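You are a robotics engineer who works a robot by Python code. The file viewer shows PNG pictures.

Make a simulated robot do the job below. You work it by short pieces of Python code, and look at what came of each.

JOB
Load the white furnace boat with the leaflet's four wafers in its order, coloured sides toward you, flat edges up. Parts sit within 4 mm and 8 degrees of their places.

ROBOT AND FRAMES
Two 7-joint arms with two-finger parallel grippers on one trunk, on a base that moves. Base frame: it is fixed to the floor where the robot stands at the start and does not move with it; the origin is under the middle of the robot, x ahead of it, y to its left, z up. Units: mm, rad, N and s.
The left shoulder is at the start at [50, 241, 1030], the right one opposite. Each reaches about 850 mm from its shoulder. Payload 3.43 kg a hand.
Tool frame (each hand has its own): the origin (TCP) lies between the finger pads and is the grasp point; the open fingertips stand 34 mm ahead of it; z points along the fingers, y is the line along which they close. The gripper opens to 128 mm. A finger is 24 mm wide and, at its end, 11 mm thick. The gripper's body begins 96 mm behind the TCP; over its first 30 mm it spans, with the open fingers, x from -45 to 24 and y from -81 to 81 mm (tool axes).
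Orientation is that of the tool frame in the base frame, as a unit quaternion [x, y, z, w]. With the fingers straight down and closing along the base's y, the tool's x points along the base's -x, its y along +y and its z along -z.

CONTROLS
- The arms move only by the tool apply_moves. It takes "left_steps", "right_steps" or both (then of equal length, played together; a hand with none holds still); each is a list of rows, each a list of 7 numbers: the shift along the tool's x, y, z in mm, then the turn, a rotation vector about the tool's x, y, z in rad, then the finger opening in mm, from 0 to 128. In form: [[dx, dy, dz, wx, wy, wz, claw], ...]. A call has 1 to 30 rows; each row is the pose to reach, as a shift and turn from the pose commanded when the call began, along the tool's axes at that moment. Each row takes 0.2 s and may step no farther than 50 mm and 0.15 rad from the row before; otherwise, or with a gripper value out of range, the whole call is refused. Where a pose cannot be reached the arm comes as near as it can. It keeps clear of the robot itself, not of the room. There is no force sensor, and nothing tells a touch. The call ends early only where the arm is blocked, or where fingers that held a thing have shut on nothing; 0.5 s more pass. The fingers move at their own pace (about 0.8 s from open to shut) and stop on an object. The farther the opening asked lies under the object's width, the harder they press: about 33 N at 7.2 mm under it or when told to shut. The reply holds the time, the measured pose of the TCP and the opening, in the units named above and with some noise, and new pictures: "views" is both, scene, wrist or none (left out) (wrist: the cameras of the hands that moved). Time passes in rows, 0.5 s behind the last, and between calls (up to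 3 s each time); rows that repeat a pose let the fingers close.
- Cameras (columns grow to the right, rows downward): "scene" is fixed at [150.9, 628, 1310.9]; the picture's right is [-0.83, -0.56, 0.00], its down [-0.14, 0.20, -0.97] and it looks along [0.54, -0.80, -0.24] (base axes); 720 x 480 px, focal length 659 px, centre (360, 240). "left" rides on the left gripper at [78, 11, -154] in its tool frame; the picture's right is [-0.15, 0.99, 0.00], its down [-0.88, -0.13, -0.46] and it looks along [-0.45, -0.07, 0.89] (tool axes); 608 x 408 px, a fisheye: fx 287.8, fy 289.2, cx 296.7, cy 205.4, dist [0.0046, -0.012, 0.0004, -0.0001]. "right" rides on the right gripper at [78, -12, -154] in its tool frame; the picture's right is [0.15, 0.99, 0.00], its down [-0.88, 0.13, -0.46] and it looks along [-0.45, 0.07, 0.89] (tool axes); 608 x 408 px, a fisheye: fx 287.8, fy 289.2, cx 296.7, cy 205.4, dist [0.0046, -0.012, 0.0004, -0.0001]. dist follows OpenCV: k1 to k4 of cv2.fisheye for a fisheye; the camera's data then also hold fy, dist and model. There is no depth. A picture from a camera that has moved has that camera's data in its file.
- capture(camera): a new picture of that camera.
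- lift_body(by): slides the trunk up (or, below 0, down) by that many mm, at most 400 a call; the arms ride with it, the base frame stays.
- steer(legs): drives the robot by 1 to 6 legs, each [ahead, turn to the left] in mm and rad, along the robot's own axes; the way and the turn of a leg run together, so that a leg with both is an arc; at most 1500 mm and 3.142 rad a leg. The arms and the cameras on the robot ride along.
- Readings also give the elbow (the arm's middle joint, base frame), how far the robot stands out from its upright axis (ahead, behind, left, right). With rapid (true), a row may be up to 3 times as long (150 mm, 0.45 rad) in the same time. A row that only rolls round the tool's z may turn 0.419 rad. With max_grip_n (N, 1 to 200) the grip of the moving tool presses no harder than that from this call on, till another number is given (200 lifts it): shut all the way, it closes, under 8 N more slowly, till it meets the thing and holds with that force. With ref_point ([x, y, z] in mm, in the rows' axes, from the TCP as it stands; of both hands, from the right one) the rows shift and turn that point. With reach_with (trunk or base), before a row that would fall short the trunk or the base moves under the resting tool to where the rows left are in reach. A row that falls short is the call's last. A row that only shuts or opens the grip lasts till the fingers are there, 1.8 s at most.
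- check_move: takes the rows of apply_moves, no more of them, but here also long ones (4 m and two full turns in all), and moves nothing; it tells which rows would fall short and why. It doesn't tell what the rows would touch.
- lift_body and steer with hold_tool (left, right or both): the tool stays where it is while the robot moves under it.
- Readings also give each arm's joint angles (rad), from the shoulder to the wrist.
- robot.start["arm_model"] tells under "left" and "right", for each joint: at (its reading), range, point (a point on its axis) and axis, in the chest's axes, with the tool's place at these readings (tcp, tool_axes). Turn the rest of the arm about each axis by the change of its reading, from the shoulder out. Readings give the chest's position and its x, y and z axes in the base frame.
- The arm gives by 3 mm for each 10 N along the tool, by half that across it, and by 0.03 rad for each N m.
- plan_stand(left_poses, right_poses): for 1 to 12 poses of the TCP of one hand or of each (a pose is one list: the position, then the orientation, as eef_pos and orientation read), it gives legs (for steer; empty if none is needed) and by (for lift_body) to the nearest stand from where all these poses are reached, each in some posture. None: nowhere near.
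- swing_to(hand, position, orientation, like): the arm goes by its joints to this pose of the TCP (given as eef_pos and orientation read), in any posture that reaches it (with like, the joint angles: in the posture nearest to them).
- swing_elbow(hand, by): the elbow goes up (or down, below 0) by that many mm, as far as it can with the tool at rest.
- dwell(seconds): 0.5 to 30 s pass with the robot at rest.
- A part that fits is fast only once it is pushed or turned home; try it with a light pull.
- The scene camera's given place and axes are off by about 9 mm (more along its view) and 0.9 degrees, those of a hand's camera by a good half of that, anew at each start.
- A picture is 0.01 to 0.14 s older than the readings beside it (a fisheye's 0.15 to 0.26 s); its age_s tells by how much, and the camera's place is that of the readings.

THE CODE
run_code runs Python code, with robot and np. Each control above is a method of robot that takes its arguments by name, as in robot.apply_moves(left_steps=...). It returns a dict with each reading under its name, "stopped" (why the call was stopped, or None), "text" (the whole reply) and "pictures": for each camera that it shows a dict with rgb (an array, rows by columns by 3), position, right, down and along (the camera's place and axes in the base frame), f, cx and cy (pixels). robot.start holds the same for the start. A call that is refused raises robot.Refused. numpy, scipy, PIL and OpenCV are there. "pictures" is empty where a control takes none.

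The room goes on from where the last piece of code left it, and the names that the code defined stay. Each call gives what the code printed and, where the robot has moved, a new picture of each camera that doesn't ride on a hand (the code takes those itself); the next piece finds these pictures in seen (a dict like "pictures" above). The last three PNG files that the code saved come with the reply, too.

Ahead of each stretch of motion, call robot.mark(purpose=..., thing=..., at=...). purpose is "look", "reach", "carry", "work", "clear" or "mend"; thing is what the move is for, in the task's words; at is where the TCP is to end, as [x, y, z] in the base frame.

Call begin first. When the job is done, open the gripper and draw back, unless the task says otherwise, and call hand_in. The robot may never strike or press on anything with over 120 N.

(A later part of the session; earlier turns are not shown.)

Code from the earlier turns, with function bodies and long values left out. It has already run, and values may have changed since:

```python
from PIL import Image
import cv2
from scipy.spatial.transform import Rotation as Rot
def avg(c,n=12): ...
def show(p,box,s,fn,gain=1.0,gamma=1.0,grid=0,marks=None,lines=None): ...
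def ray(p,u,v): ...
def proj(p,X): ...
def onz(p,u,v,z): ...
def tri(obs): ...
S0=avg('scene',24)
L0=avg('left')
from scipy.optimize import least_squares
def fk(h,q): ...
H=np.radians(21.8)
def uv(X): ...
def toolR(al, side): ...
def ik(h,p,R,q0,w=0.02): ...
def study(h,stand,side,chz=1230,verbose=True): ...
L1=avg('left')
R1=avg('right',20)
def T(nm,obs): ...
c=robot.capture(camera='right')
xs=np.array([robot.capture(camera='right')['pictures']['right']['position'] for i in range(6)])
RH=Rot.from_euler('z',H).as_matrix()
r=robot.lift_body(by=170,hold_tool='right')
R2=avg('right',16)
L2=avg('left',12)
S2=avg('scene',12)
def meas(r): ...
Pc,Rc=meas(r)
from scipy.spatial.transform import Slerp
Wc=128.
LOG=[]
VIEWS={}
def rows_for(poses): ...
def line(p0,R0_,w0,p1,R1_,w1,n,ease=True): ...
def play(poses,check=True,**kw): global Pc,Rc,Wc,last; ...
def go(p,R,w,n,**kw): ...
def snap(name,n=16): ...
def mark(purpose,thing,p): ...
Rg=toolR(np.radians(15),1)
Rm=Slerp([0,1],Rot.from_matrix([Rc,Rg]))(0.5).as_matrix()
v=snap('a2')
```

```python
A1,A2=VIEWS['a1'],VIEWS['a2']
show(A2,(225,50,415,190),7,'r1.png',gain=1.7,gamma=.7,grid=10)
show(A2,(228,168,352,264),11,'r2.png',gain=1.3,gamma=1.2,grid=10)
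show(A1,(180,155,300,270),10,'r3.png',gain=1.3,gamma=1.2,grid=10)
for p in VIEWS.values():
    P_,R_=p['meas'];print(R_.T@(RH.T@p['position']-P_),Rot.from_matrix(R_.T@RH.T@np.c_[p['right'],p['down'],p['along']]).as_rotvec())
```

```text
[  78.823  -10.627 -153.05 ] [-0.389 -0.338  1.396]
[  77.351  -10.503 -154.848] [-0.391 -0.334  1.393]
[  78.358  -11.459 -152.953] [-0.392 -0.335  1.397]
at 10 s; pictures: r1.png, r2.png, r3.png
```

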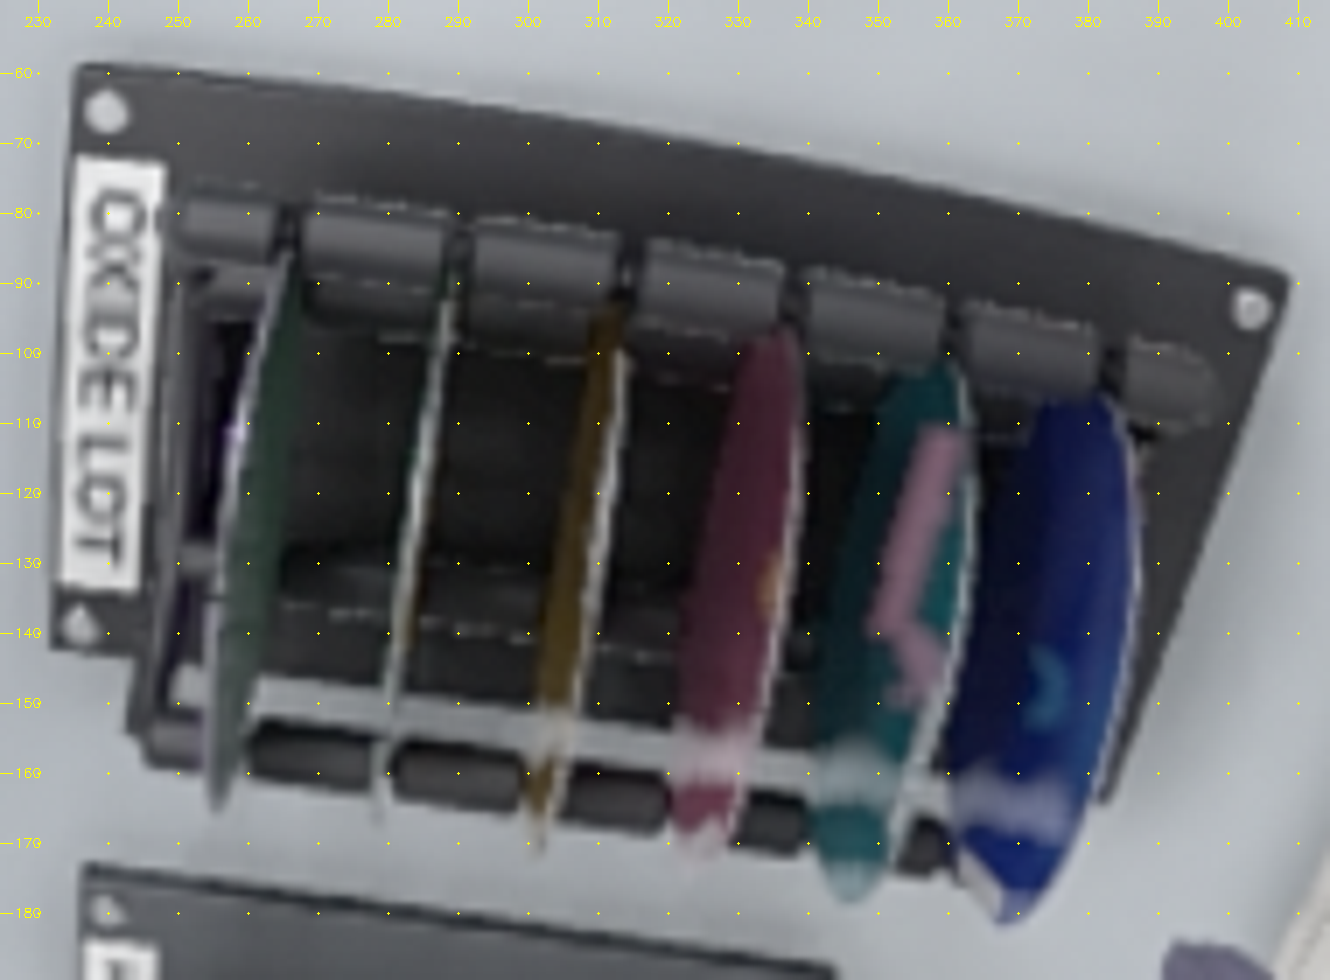

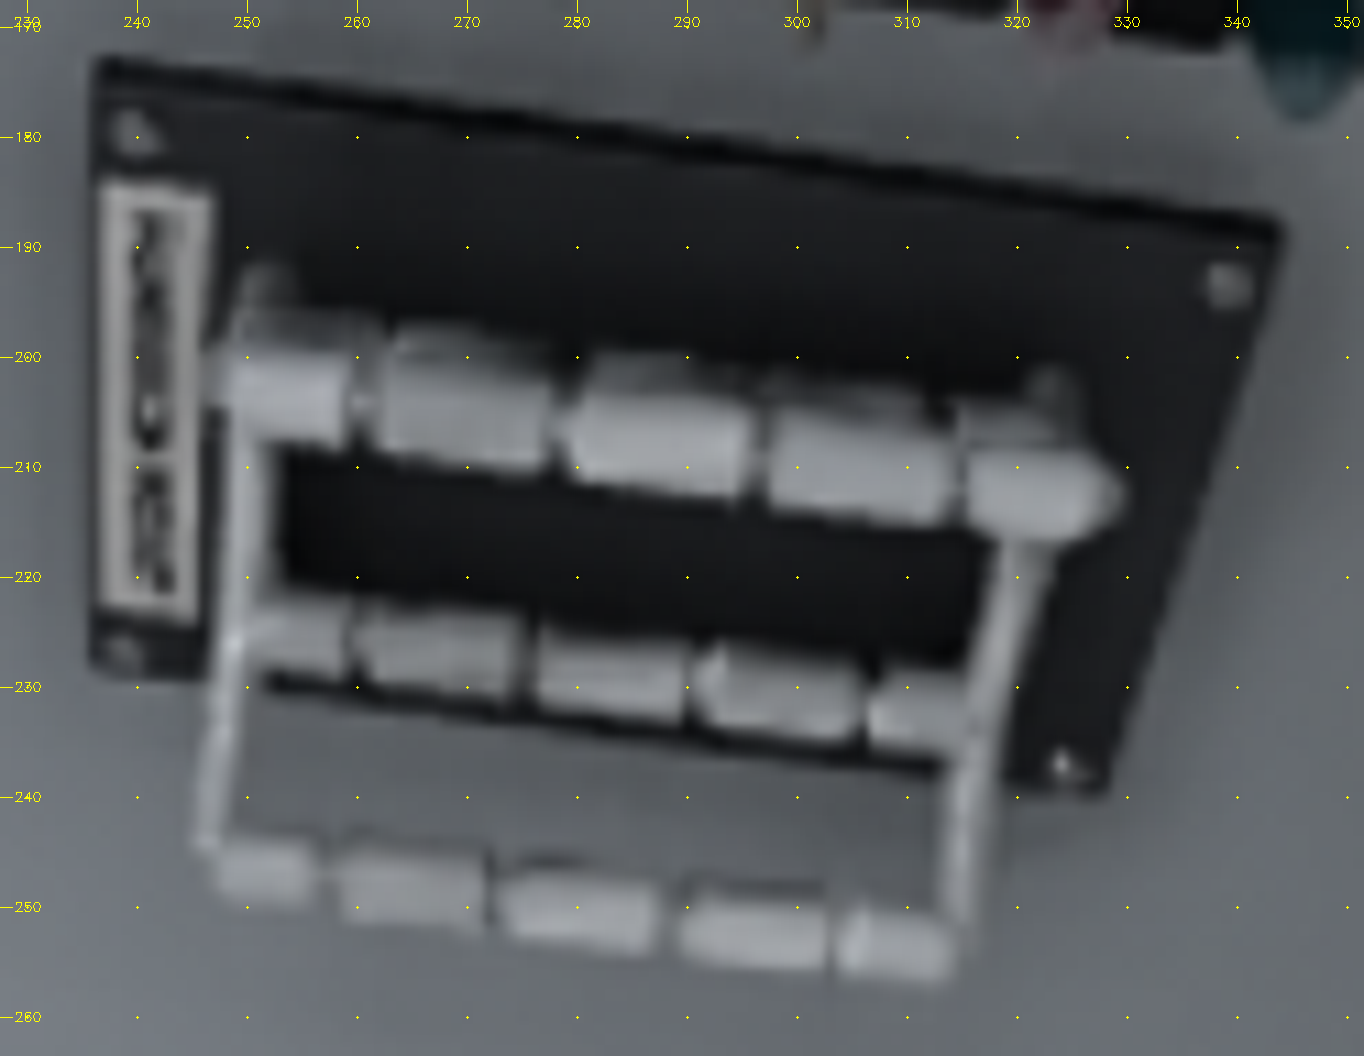

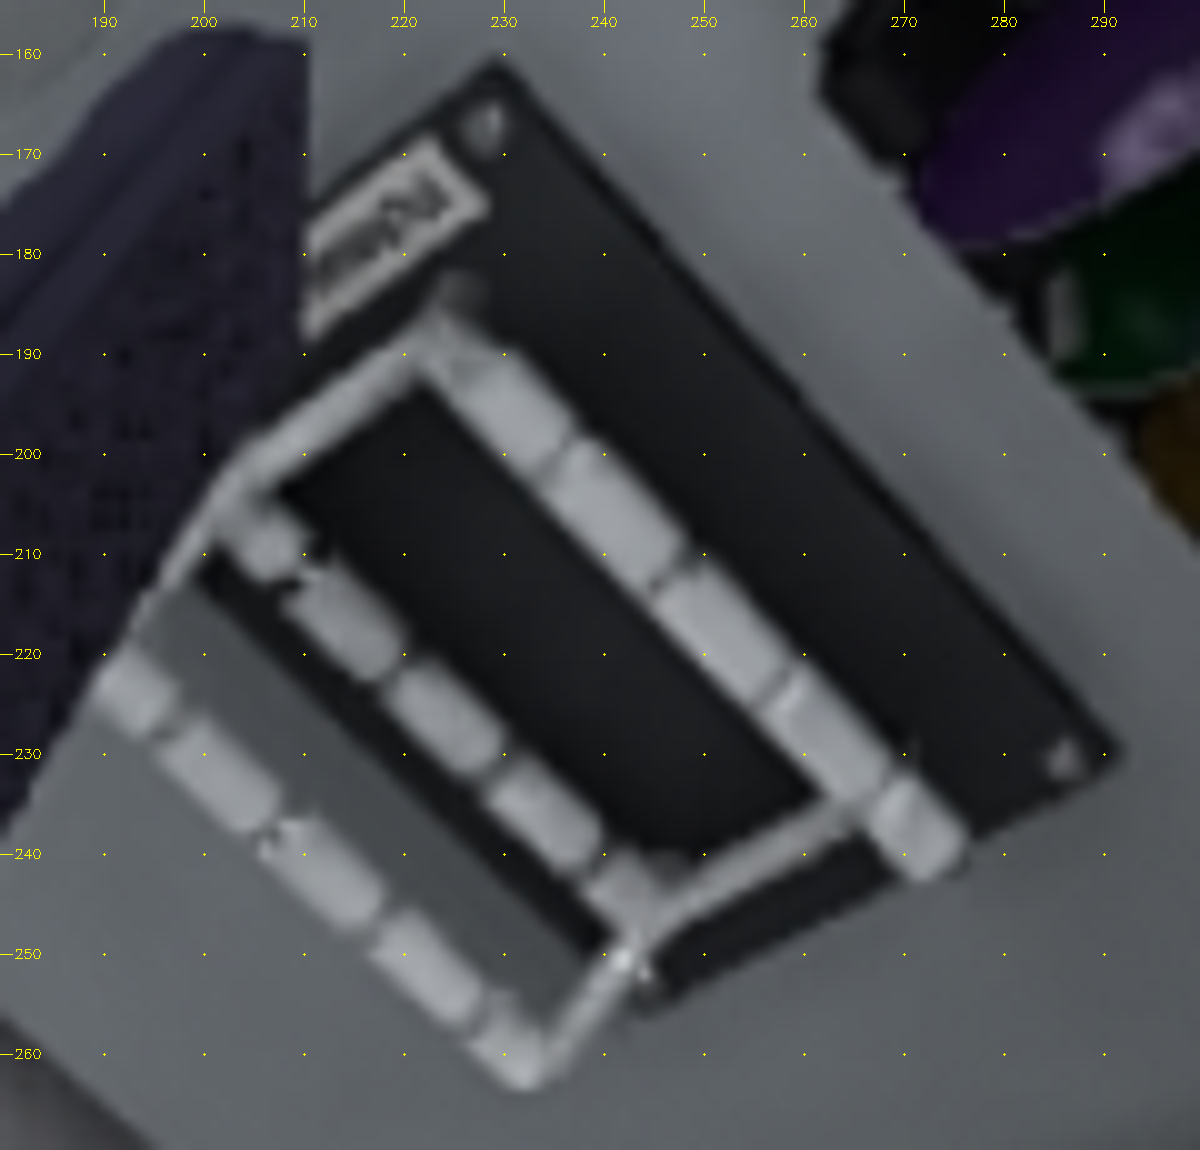

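```python
show(A1,(245,85,395,250),7,'r1.png',gain=1.7,gamma=.7,grid=10)
show(A2,(150,145,230,215),9,'t1.png',gain=1.6,gamma=.8,grid=10)
show(A2,(370,170,450,240),9,'t2.png',gain=1.6,gamma=.8,grid=10)
show(R1,(150,145,230,215),9,'t3.png',gain=1.6,gamma=.8,grid=10)
show(R1,(370,170,450,240),9,'t4.png',gain=1.6,gamma=.8,grid=10)
def tile(fs,out,nc=2):
    ims=[np.array(Image.open(f)) for f in fs];h=max(i.shape[0] for i in ims);w=max(i.shape[1] for i in ims)
    nr=(len(ims)+nc-1)//nc;c=np.zeros((nr*h,nc*w,3),np.uint8)
    for k,i in enumerate(ims): c[k//nc*h:k//nc*h+i.shape[0],k%nc*w:k%nc*w+i.shape[1]]=i
    Image.fromarray(c).save(out)
tile(['t1.png','t2.png','t3.png','t4.png'],'r2.png')
show(A2['scene'],(160,130,310,260),8,'r3.png',gain=1.6,gamma=.8,grid=10)
show(A1,(245,85,395,250),7,'r1.png',gain=1.7,gamma=.7,grid=10)
```

```text
at 10 s; pictures: r2.png, r3.png, r1.png
```

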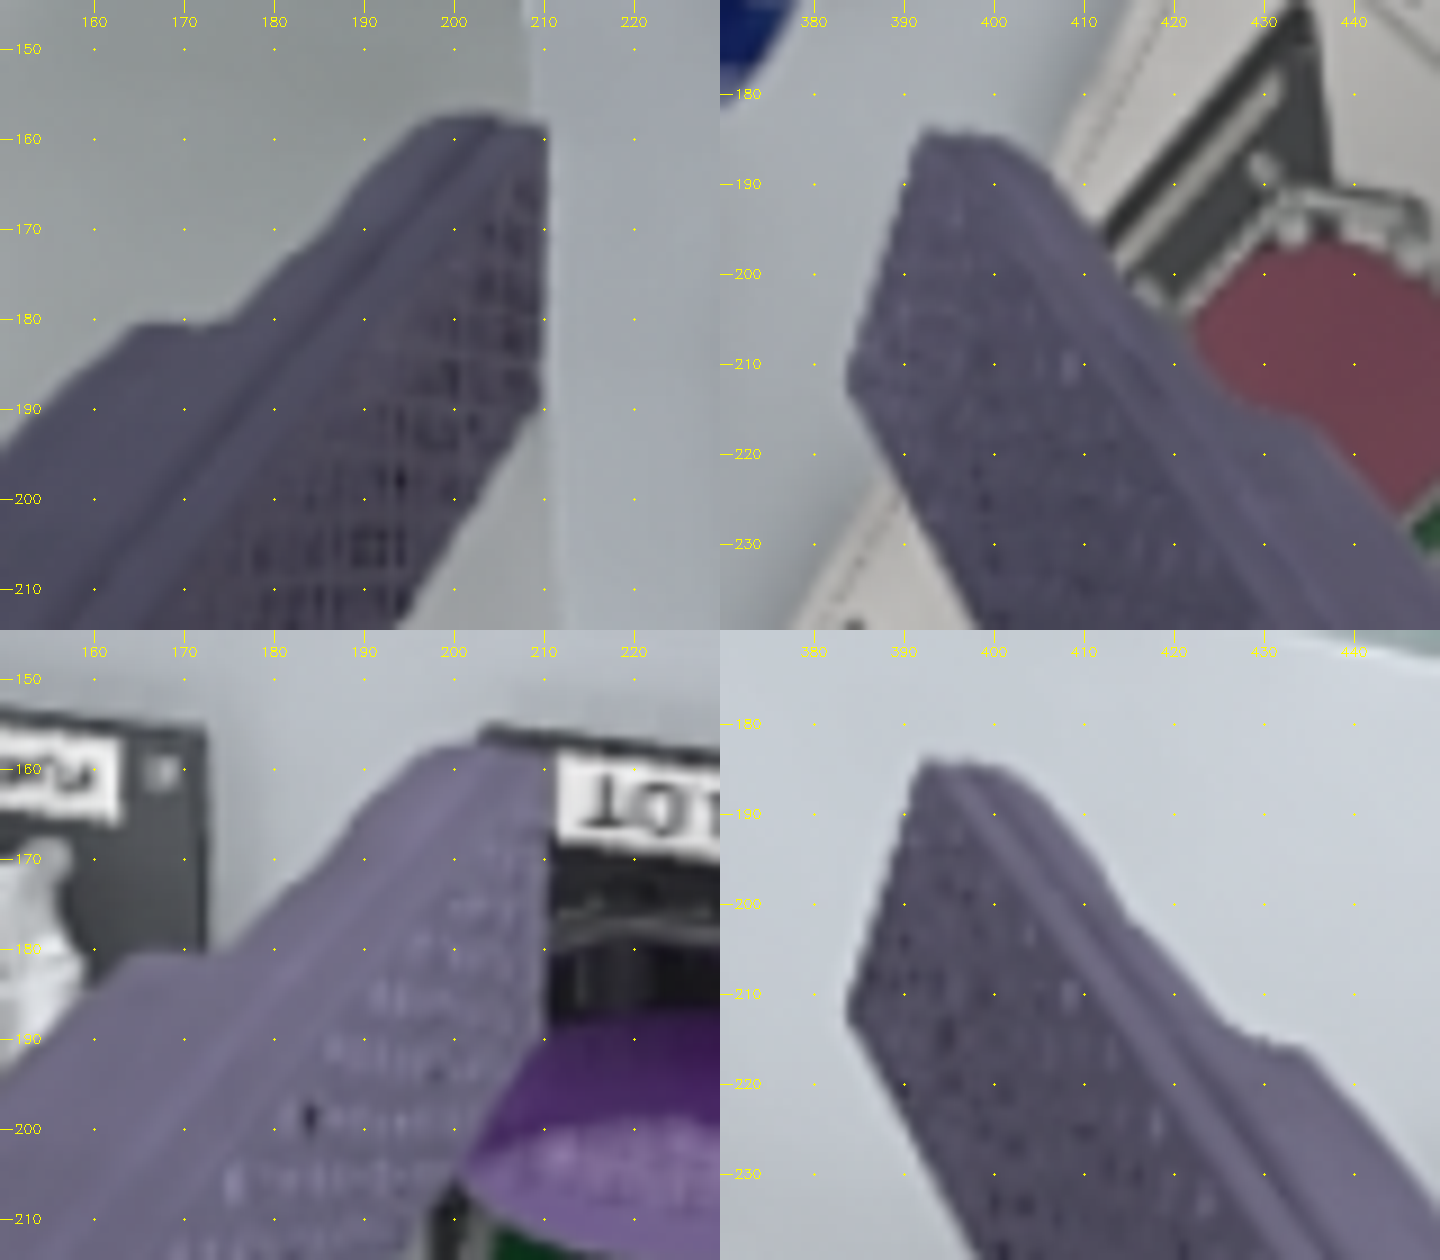

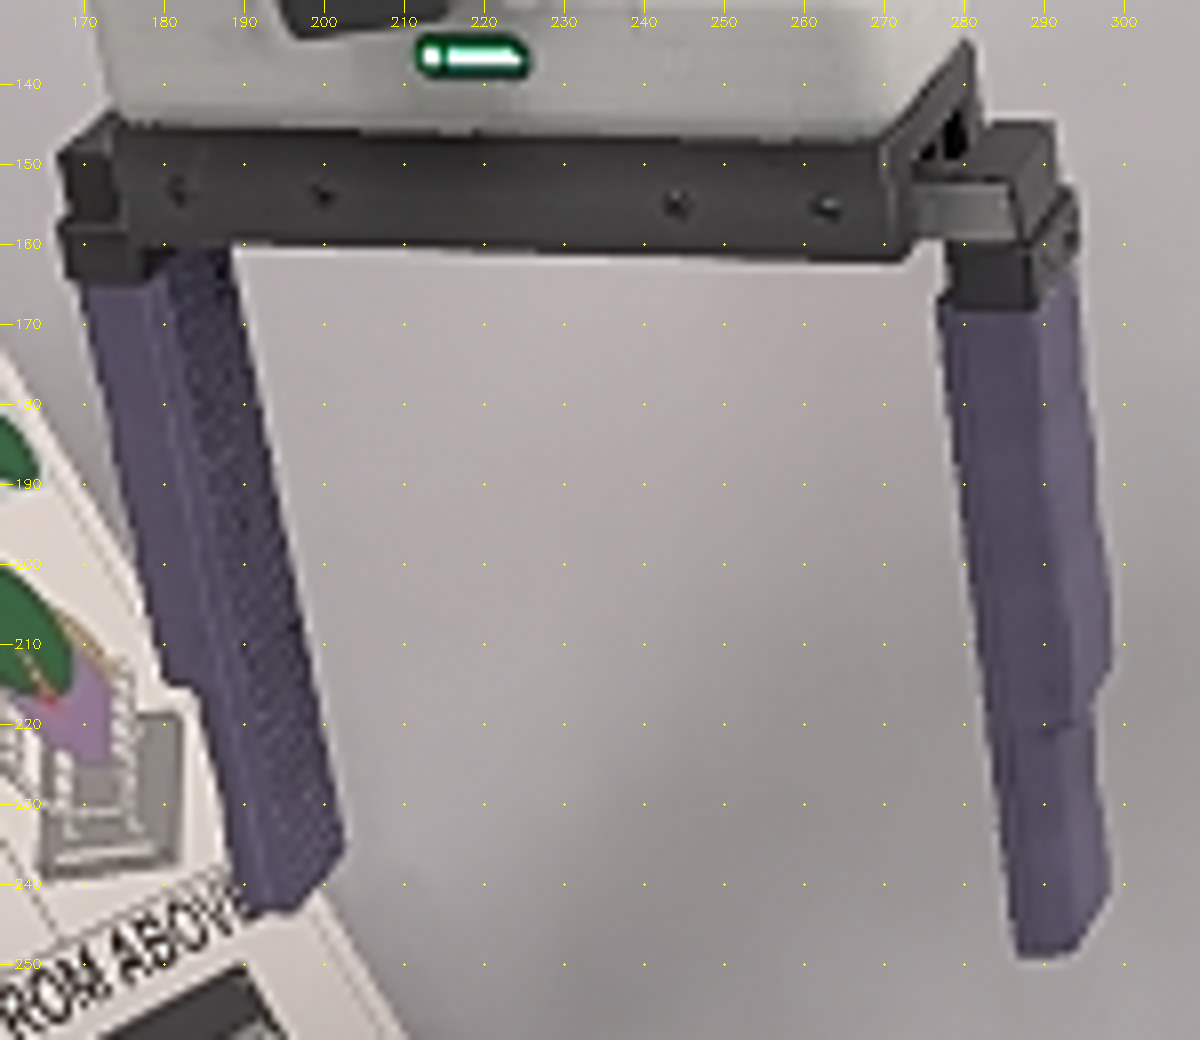

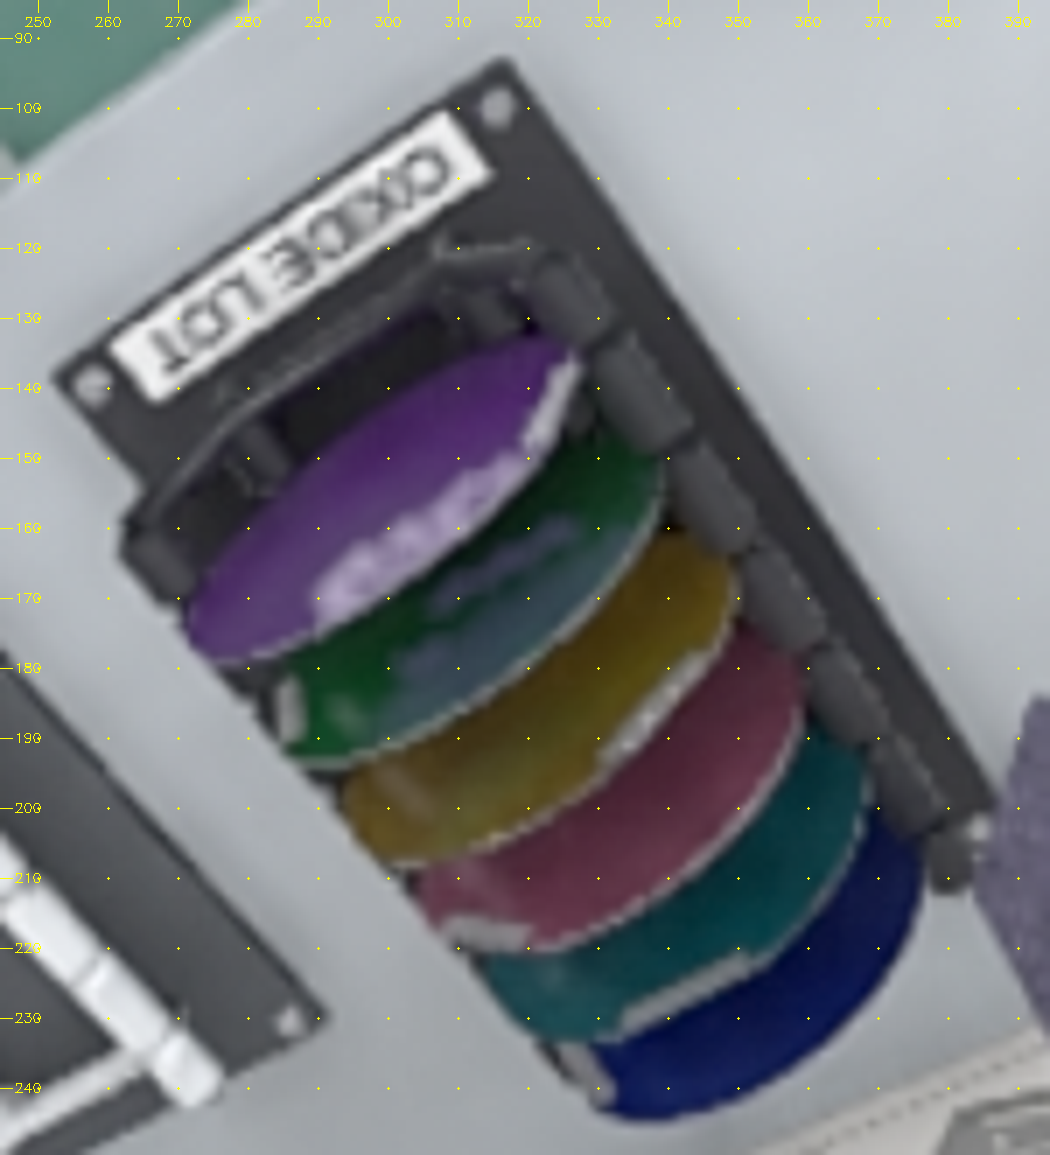

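```python
def pts(s,names,vals): return {s+n:v for n,v in zip(names,vals)}
def ser(nm,vals,i0=0): return {nm+str(i0+i):v for i,v in enumerate(vals) if v}
R1['meas']=(RH.T@np.array([578.2,-43.2,1178.0]),RH.T@Rot.from_quat([-0.192,0.981,0.0,-0.001]).as_matrix());VIEWS['a00']=R1
OBS={}
OBS['a00']={'kFL':(269.3,168.9),'bFL':(167.3,160.3),'bFR':(117,154.8),**ser('bUR',[(108.4,185.3),(110.2,198.5),(112,211),(114.2,223.7)]),**ser('bLR',[(126,180),(127.3,193.5),(128.8,205.8)])}
OBS['a1']={'kFL':(315.6,99.9),'kFR':(257.6,139.6),'bFL':(228.1,167.3),'bBL':(285.9,230.6),**ser('bUL',[(235.6,199.7),(246.6,211.8),(257.4,222.9),(267.6,234)]),**ser('bLR',[(209.3,212),(219.4,221.5),(229.2,231.1),(238.8,240.8)]),**ser('bUR',[(196.1,227.9),(206.6,237.5),(217.3,247),(227.4,256.3)]),**ser('kUL',[(330.5,133.5),(341,148.8),(351,163.5),(361,177.2),(369.7,190.5),(377.8,203.5)])}
OBS['a2']={'kFL':(239.7,65.4),'kFR':(235.8,138.7),'kBL':(403,93.6),**ser('kUL',[(265.8,82.6),(290,84.8),(314.2,87.8),(337.7,92),(360.6,96.6),(383,101.5)]),'bFL':(239.8,179.7),'bFR':(238.6,226.7),'bBL':(339,193.3),'bBR':(324.6,237.2),**ser('bUL',[(260.3,204.3),(278.3,206.3),(296.5,208.8),(314.6,211.2)]),**ser('bLR',[(259.7,225.7),(275.4,227.7),(290.4,229.8),(306,232)]),**ser('bUR',[(257.1,247.2),(272.3,249),(288.2,251.3),(303.3,253)])}
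OBS['S']={'kFL':(305.3,395.8),'kFR':(325.3,361.3),'bFL':(332.4,341.6),'bFR':(347.3,316.8),**ser('bUR',[(324,292.1),(309,291.1),(294.4,290.1),(280,289.2)]),'bUL0':(308.2,312.6),'bLL0':(312,326),**ser('kUL',[(276.6,361.6),(257.5,359.7),(238.8,358),(220.3,356),(202,354.2),(184,352.5)]),**ser('kLL',[(280.8,375.6),(262.2,373.8),(244.3,372),(226.3,370.3),(208.5,368.5)])}
TIP=[((1,-1,127.8),(210.5,158.5)),((-1,-1,127.8),(209.7,188.8)),((1,1,127.8),(391.7,183.8)),((-1,1,127.8),(383.4,212))]
STIP=[('a2',(-1,1,127.8),(202.7,236)),('a2',(1,1,127.8),(196,243.5)),('a2',(1,-1,127.8),(286.3,249))]
HE_p=np.array([78,-11.5,-154.]);HE_R=Rot.from_rotvec([-0.391,-0.336,1.395]).as_matrix()
def camT(p):
    U,_,V=np.linalg.svd(RH.T@np.c_[p['right'],p['down'],p['along']]);return RH.T@p['position'],U@V
def mk(p,pos,R):
    q=dict(p);q['position']=pos;q['right'],q['down'],q['along']=R.T;return q
rv=lambda w:Rot.from_rotvec(np.array(w)/1000).as_matrix()
lg=lambda R:1000*Rot.from_matrix(R).as_rotvec()
G0=dict(ku=662,kv=-339,kyaw=0,bu=660,bv=-520,byaw=0,z=885,pitch=26,kf=55,kb=155,kw=54,bf=45,bb=110,bw=54,uw=48,uh=50,lw=25,lh=20,tw=12,tz=34,rr=5.5)
def mpt(g,nm,cam=None):
    s=nm[0];R=rv([0,0,g[s+'yaw']]);o=np.array([g[s+'u'],g[s+'v'],g['z']]);sg=1 if nm[2]=='L' else -1
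    if len(nm)==3: return o+R@np.array([-g[s+'f'] if nm[1]=='F' else g[s+'b'],sg*g[s+'w'],0])
    k='u' if nm[1]=='U' else 'l'
    X=o+R@np.array([int(nm[3])*g['pitch'],sg*g[k+'w'],g[k+'h']])
    if cam is not None:   # the gap is seen on the rod's near surface
        d=cam-X;d-=R[:,0]*(d@R[:,0]);X=X+0.8*g['rr']*d/np.linalg.norm(d)
    return X
def BA(usetip=True,verbose=True):
    names=[k for k in OBS if k!='S'];gk=list(G0)
    def unpack(x):
        g={k:G0[k]+x[12+i] for i,k in enumerate(gk)};o=12+len(gk)
        hp=HE_p+x[:3];hR=rv(x[3:6])@HE_R;sp,sR=camT(S0)
        cams={'S':mk(S0,sp+x[6:9],rv(x[9:12])@sR),'T':mk(R1,hp,hR)};tool={}
        for i,n in enumerate(names):
            P_,R_=VIEWS[n]['meas'];d=x[o+6*i:o+6*i+6];P_=P_+d[:3];R_=rv(d[3:])@R_;tool[n]=(P_,R_)
            cams[n]=mk(VIEWS[n],P_+R_@hp,R_@hR)
        return g,cams,tool
    def f(x,det=False):
        g,cams,tool=unpack(x);res={}
        res['prior']=np.r_[x[:3]/3,x[3:6]/6,x[6:9]/10,x[9:12]/12,(g['tw']-12)/.7,(g['tz']-34)/.7,(g['rr']-5.5)/.3]
        for n in names:
            P_,R_=tool[n];Pm,Rm=VIEWS[n]['meas'];cp,cR=camT(VIEWS[n])
            res['p'+n]=np.r_[(P_-Pm)/.55,lg(R_@Rm.T)/1.7,(P_+R_@HE_p-cp)/.55,lg(R_@HE_R@cR.T)/1.7]
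        for n,ob in OBS.items():
            X=np.array([mpt(g,k,cams[n]['position']) for k in ob])
            res[n]=((proj(cams[n],X)-np.array(list(ob.values())))/.35).ravel()
        tp=lambda t:np.array([t[0]*g['tw'],t[1]*t[2]/2,g['tz']])
        res['tip']=np.ravel([(proj(cams['T'],tp(t))[0]-q)/(.4 if usetip else 400) for t,q in TIP])
        res['stip']=np.ravel([(proj(cams['S'],tool[n][0]+tool[n][1]@tp(t))[0]-q)/.6 for n,t,q in STIP])
        return res if det else np.concatenate(list(res.values()))
    s=least_squares(f,np.zeros(12+len(gk)+6*len(names)))
    s=least_squares(f,s.x,loss='soft_l1',f_scale=1.5)
    g,cams,tool=unpack(s.x);sd=np.sqrt(np.diag(np.linalg.inv(s.jac.T@s.jac)))
    if verbose:
        print('HE',s.x[:6].round(1),'sd',sd[:6].round(1),'S',s.x[6:12].round(1))
        print(', '.join('%s %.1f±%.1f'%(k,g[k],sd[12+i]) for i,k in enumerate(gk)))
        print({k:round(float(np.sqrt(np.mean(v**2))),2) for k,v in f(s.x,True).items()})
    return g,cams,tool
g,cams,tool=BA(False)
print([(proj(cams['T'],[t[0]*12,t[1]*t[2]/2,34])[0]-q).round(1) for t,q in TIP])
g,cams,tool=BA()
```

```text
HE [-2.5 -3.2  5.3 -0.7  0.9  0.7] sd [1.3 1.2 1.7 2.3 2.7 4.5] S [  3.9 -15.1  -1.2  17.2   8.  -14.7]
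ku 658.0±0.7, kv -346.1±0.9, kyaw 2.0±4.9, bu 664.9±1.0, bv -534.7±1.4, byaw -0.1±4.9, z 859.8±1.7, pitch 27.6±0.2, kf 41.6±0.4, kb 179.5±1.2, kw 56.1±0.4, bf 41.3±0.4, bb 124.3±0.8, bw 56.3±0.4, uw 52.1±0.3, uh 46.3±0.4, lw 30.7±0.3, lh 13.9±0.4, tw 11.6±0.6, tz 33.9±0.7, rr 5.5±0.3
{'prior': 0.89, 'pa00': 1.23, 'pa1': 0.74, 'pa2': 0.57, 'a00': 0.75, 'a1': 0.76, 'a2': 0.78, 'S': 0.85, 'tip': 0.0, 'stip': 0.63}
[array([ 0.5, -2.9]), array([ 0.3, -1. ]), array([ 0.9, -2.6]), array([ 0.3, -1.2])]
HE [-0.8 -3.1  5.7 -0.7 -1.4  0.1] sd [0.5 0.5 0.8 1.9 2.2 2.1] S [  2.  -13.2  -0.9  17.4   7.5 -13.6]
ku 657.8±0.5, kv -345.6±0.7, kyaw 2.7±2.9, bu 665.0±0.7, bv -534.5±1.2, byaw 0.7±2.9, z 859.2±1.6, pitch 27.7±0.1, kf 41.6±0.4, kb 179.5±0.9, kw 56.2±0.3, bf 41.4±0.4, bb 124.5±0.6, bw 56.5±0.4, uw 52.3±0.3, uh 46.4±0.4, lw 30.8±0.3, lh 14.0±0.3, tw 11.4±0.2, tz 33.9±0.7, rr 5.4±0.3
{'prior': 0.86, 'pa00': 1.2, 'pa1': 0.76, 'pa2': 0.6, 'a00': 0.75, 'a1': 0.77, 'a2': 0.77, 'S': 0.87, 'tip': 0.2, 'stip': 0.84}
at 10 s; pictures: none, as the robot has not moved
```

```python
def slot(g,s,i,h=57):
    R=rv([0,0,g[s+'yaw']]);return np.array([g[s+'u'],g[s+'v'],g['z']])+R@np.array([i*g['pitch'],0,h])
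def rect(cam,C,fn,th=None,half=66,s=2.7,gain=1.7,gamma=.7,Rw=50,draw=True):
    n=int(2*half*s);a=(np.arange(n)-(n-1)/2)/s;xx,yy=np.meshgrid(a,a)
    X=np.c_[np.full(xx.size,C[0]),C[1]-xx.ravel(),C[2]-yy.ravel()]
    m=proj(cam,X).astype(np.float32)
    im=cv2.remap(cam['rgb'].astype(np.float32),m[:,0].reshape(n,n),m[:,1].reshape(n,n),cv2.INTER_CUBIC)
    im=np.ascontiguousarray((255*(np.clip(im*gain,0,255)/255)**gamma).astype(np.uint8))
    f=lambda r,t:(int(round((n-1)/2-r*s*np.sin(np.radians(t)))),int(round((n-1)/2-r*s*np.cos(np.radians(t)))))
    if draw:
      for t in range(0,360,10):
        cv2.circle(im,f(Rw,t),1,(255,255,0) if t%30 else (255,0,0),-1)
      if th is not None:
        cv2.line(im,f(0,0),f(38,th),(0,255,255),1,cv2.LINE_AA)
        for d in(-19,19): cv2.line(im,f(53,th+d),f(62,th+d),(0,255,255),1,cv2.LINE_AA)
    if fn: Image.fromarray(im).save(fn)
    return im
TH={0:62,1:-78,2:27,3:-54}
fs=[]
for cn in ['a00','a1','S']:
    for i in range(4):
        fn='/tmp/w%s%d.png'%(cn,i);rect(cams[cn],slot(g,'k',i),fn,TH[i]);fs.append(fn)
tile(fs,'r1.png',4)
```

```text
at 10 s; pictures: wS2.png, wS3.png, r1.png
```

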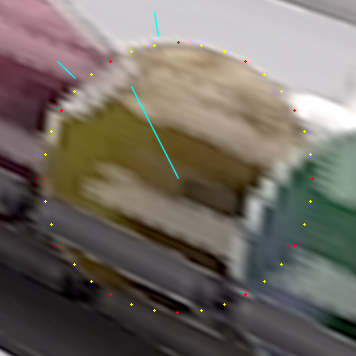

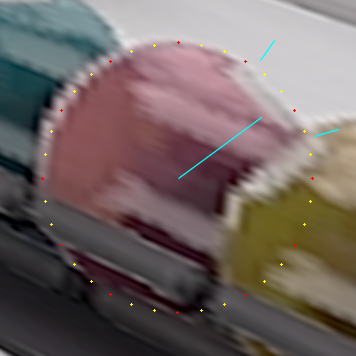

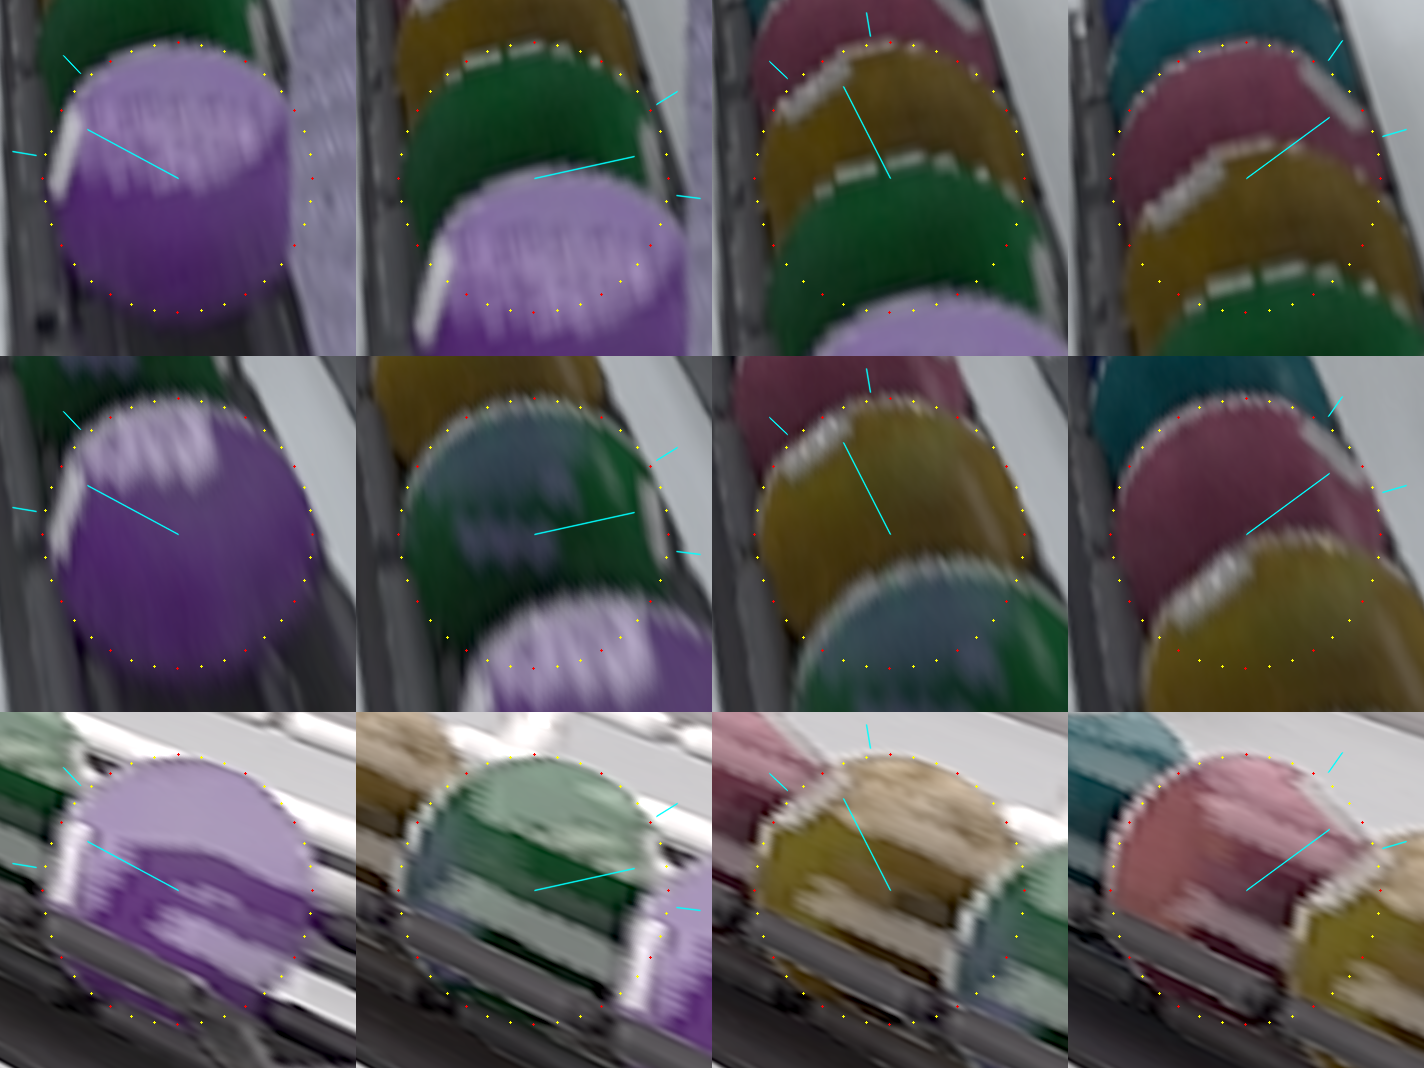

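```python
TH={0:78,1:-80,2:41,3:-46}
print('wall',[onz(cams['a00'],*q,0).round() for q in [(194,10),(188,85)]],[onz(cams['a2'],*q,0).round() for q in [(110,102),(200,106)]], 'table end',onz(cams['a2'],217,266,851).round())
D=59.
def gpose(s,i,al,back=0,up=0,h=56.5,du=0):
    R=rv([0,0,g[s+'yaw']])@toolR(np.radians(al),1)
    return slot(g,s,i,h)+np.array([du,0,up])-(D+back)*R[:,2],R
p,R=gpose('k',2,22,back=42);print(p)
mark('reach','gold wafer',gpose('k',2,22)[0])
go(p,R,14,6);v=snap('a3')
def camnow(v):
    P_,R_=v['meas'];T_=cams['T'];return mk(v,P_+R_@T_['position'],R_@np.c_[T_['right'],T_['down'],T_['along']])
ALL=[s+a for s in 'kb' for a in ['FL','FR','BL','BR']]+[s+a+str(i) for s,n in (('k',6),('b',4)) for a in ['UL','UR','LL','LR'] for i in range(n)]
c=camnow(v)
show(v,(150,60,450,300),5,'r1.png',gain=1.5,gamma=.75,grid=10,marks=proj(c,np.array([mpt(g,k,c['position']) for k in ALL])))
```

```text
wall [array([ 205., -775.,    0.]), array([ 567., -763.,    0.])] [array([-264., -745.,    0.]), array([ 262., -747.,    0.])] table end [ 569. -745.  851.]
[ 713.06  -307.642 1009.299]
stop None P [ 712.8 -308.3 1010. ] dP [-0.3 -0.6  0.7] dR(mrad) [-2.8  0.7 -2.1] w 14.1 elb [ 563. -452. 1347.] q [2.149, 0.476, -2.227, 1.806, -1.302, 1.485, -0.461] chest 1199.9
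at 12 s; pictures: scene, r1.png
```

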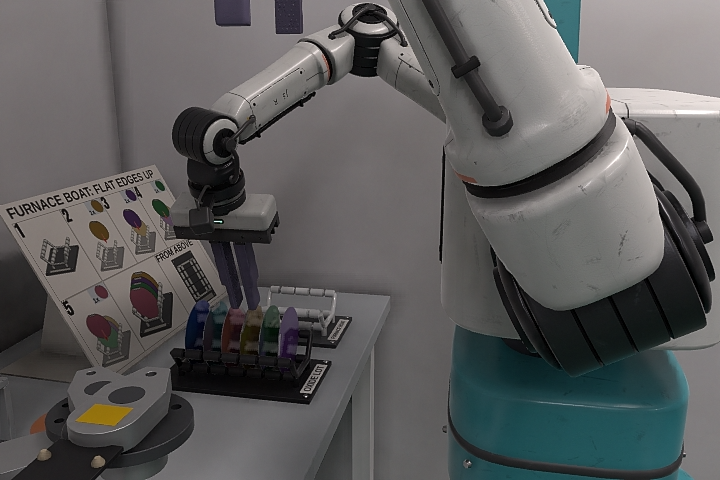

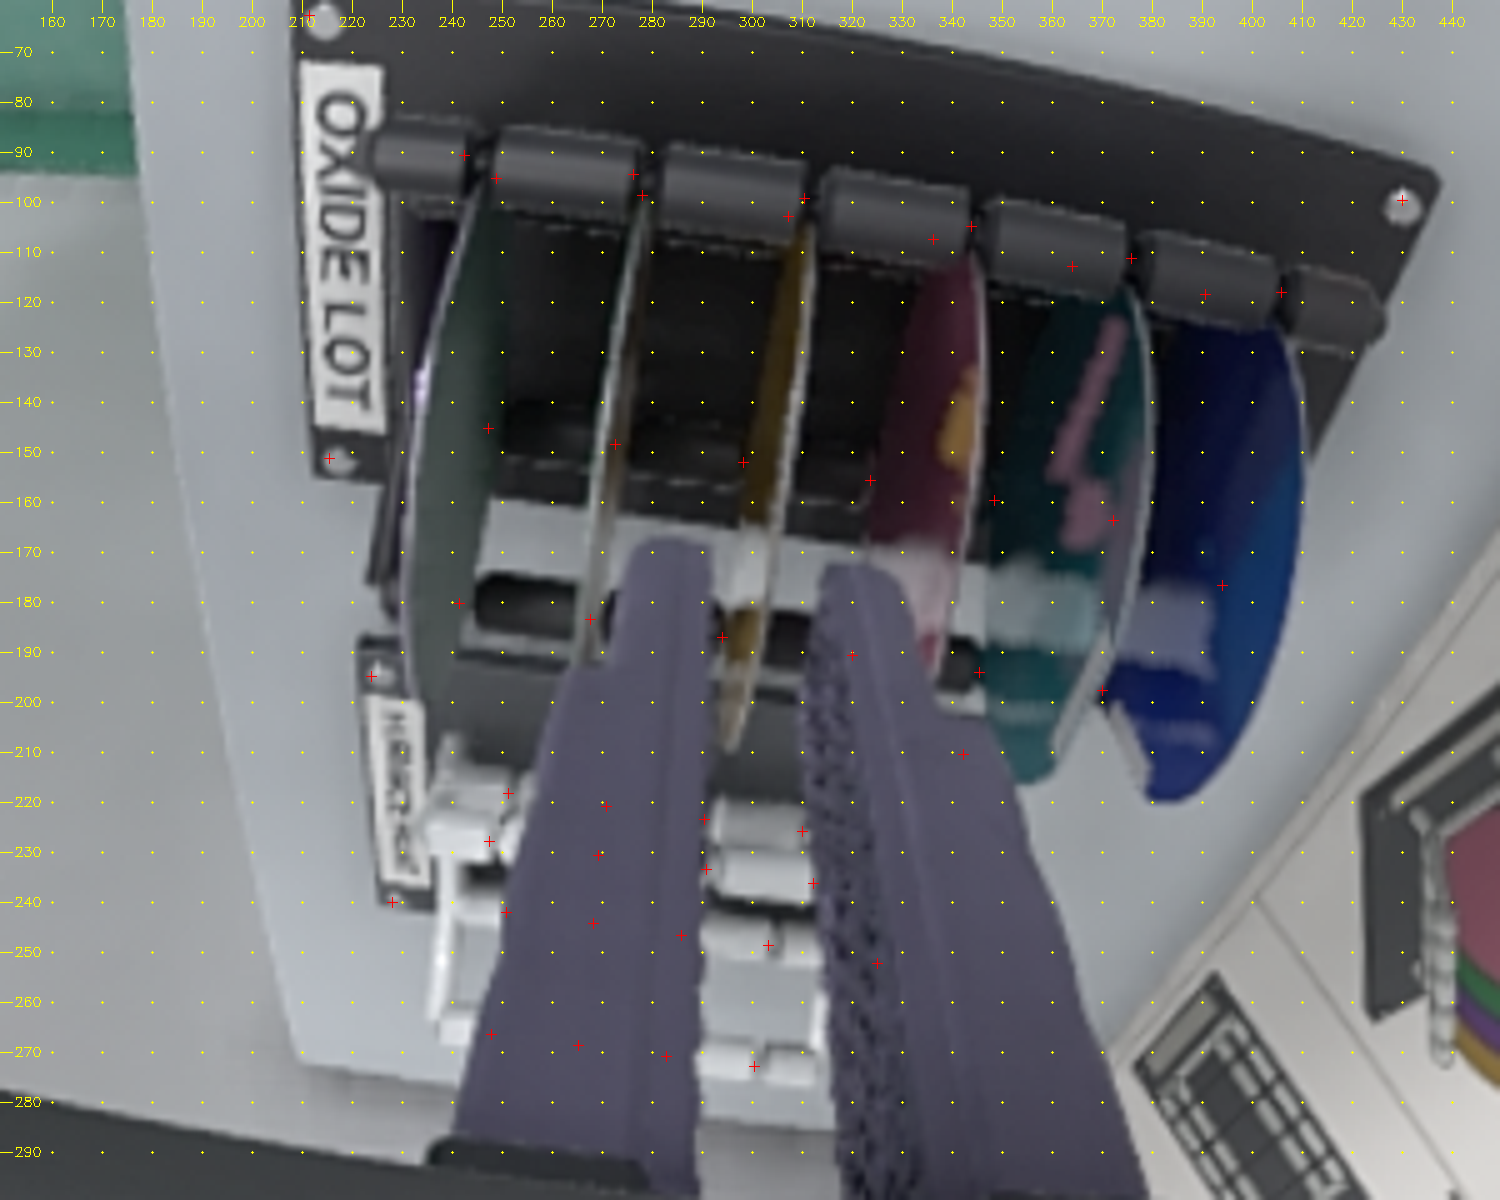

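```python
from scipy.ndimage import map_coordinates,gaussian_filter1d
def auto(c,names,off=(0,0),win=5):
    out={};gray=c['rgb'].mean(2);off=np.array(off)
    for nm in names:
        X=mpt(g,nm,c['position']);q=proj(c,X)[0]+off
        if len(nm)==3:
            rad=4.2*c['f']/np.linalg.norm(X-c['position'])+.7
            for it in range(6):
                x0,y0=int(round(q[0])),int(round(q[1]));yy,xx=np.mgrid[y0-8:y0+9,x0-8:x0+9]
                m=np.hypot(xx-q[0],yy-q[1])<rad;a=gray[yy,xx];lo,hi=np.percentile(a[m],[8,80])
                w=np.clip((a-lo)/(hi-lo)*1.6-.3,0,1)*m;q=np.array([(w*xx).sum(),(w*yy).sum()])/w.sum()
            out[nm]=tuple(q);continue
        ax=rv([0,0,g[nm[0]+'yaw']])[:,0];d=X-c['position'];lat=np.cross(ax,d);lat/=np.linalg.norm(lat)
        ts=np.arange(-10,10.01,.1);ls=np.array([-4,-3.4,3.4,4]) if nm[0]=='b' else np.linspace(-3,3,7)
        def samp(ts,ls):
            m=proj(c,(X+ts[:,None,None]*ax+ls[None,:,None]*lat).reshape(-1,3))+off
            return map_coordinates(gray,[m[:,1],m[:,0]],order=1).reshape(len(ts),len(ls))
        pr=samp(ts,ls).mean(1);sm=gaussian_filter1d(pr,12);k=np.abs(ts)<win;t=ts[k][np.argmin(sm[k])]
        out[nm]=tuple(proj(c,X+t*ax)[0]+off)
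    return out
A3=VIEWS['a3']
show(A3,(205,55,325,115),12,'r1.png',gain=2,gamma=.7,grid=5)
show(A3,(320,85,440,135),12,'r2.png',gain=2,gamma=.7,grid=5)
tile(['r1.png','r2.png'],'r3.png',1)
show(A3,(205,140,345,290),8,'r2.png',gain=1.3,gamma=.9,grid=5)
print(auto(c,['kFL','kFR','kBL','bFL']+['kUL%d'%i for i in range(6)]+['bLR3','bUR3'],(1.5,0)))
```

```text
{'kFL': (np.float64(214.34307964473268), np.float64(63.80203134685057)), 'kFR': (np.float64(217.12933582312633), np.float64(152.76261567829974)), 'kBL': (np.float64(430.22629168575673), np.float64(100.93830130373215)), 'bFL': (np.float64(225.68240179904515), np.float64(194.71078625480416)), 'kUL0': (np.float64(245.09184079624288), np.float64(90.71567862700289)), 'kUL1': (np.float64(279.0743195251289), np.float64(94.52519394078082)), 'kUL2': (np.float64(311.85116919615336), np.float64(99.14383489721516)), 'kUL3': (np.float64(345.23622763428733), np.float64(104.80481032372377)), 'kUL4': (np.float64(377.0482450336728), np.float64(111.11521801355649)), 'kUL5': (np.float64(406.77643183524174), np.float64(117.84904809245636)), 'bLR3': (np.float64(304.84881320483976), np.float64(248.6231630061106)), 'bUR3': (np.float64(301.8215172435314), np.float64(272.86517315751735))}
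at 12 s; pictures: r1.png, r3.png, r2.png
```

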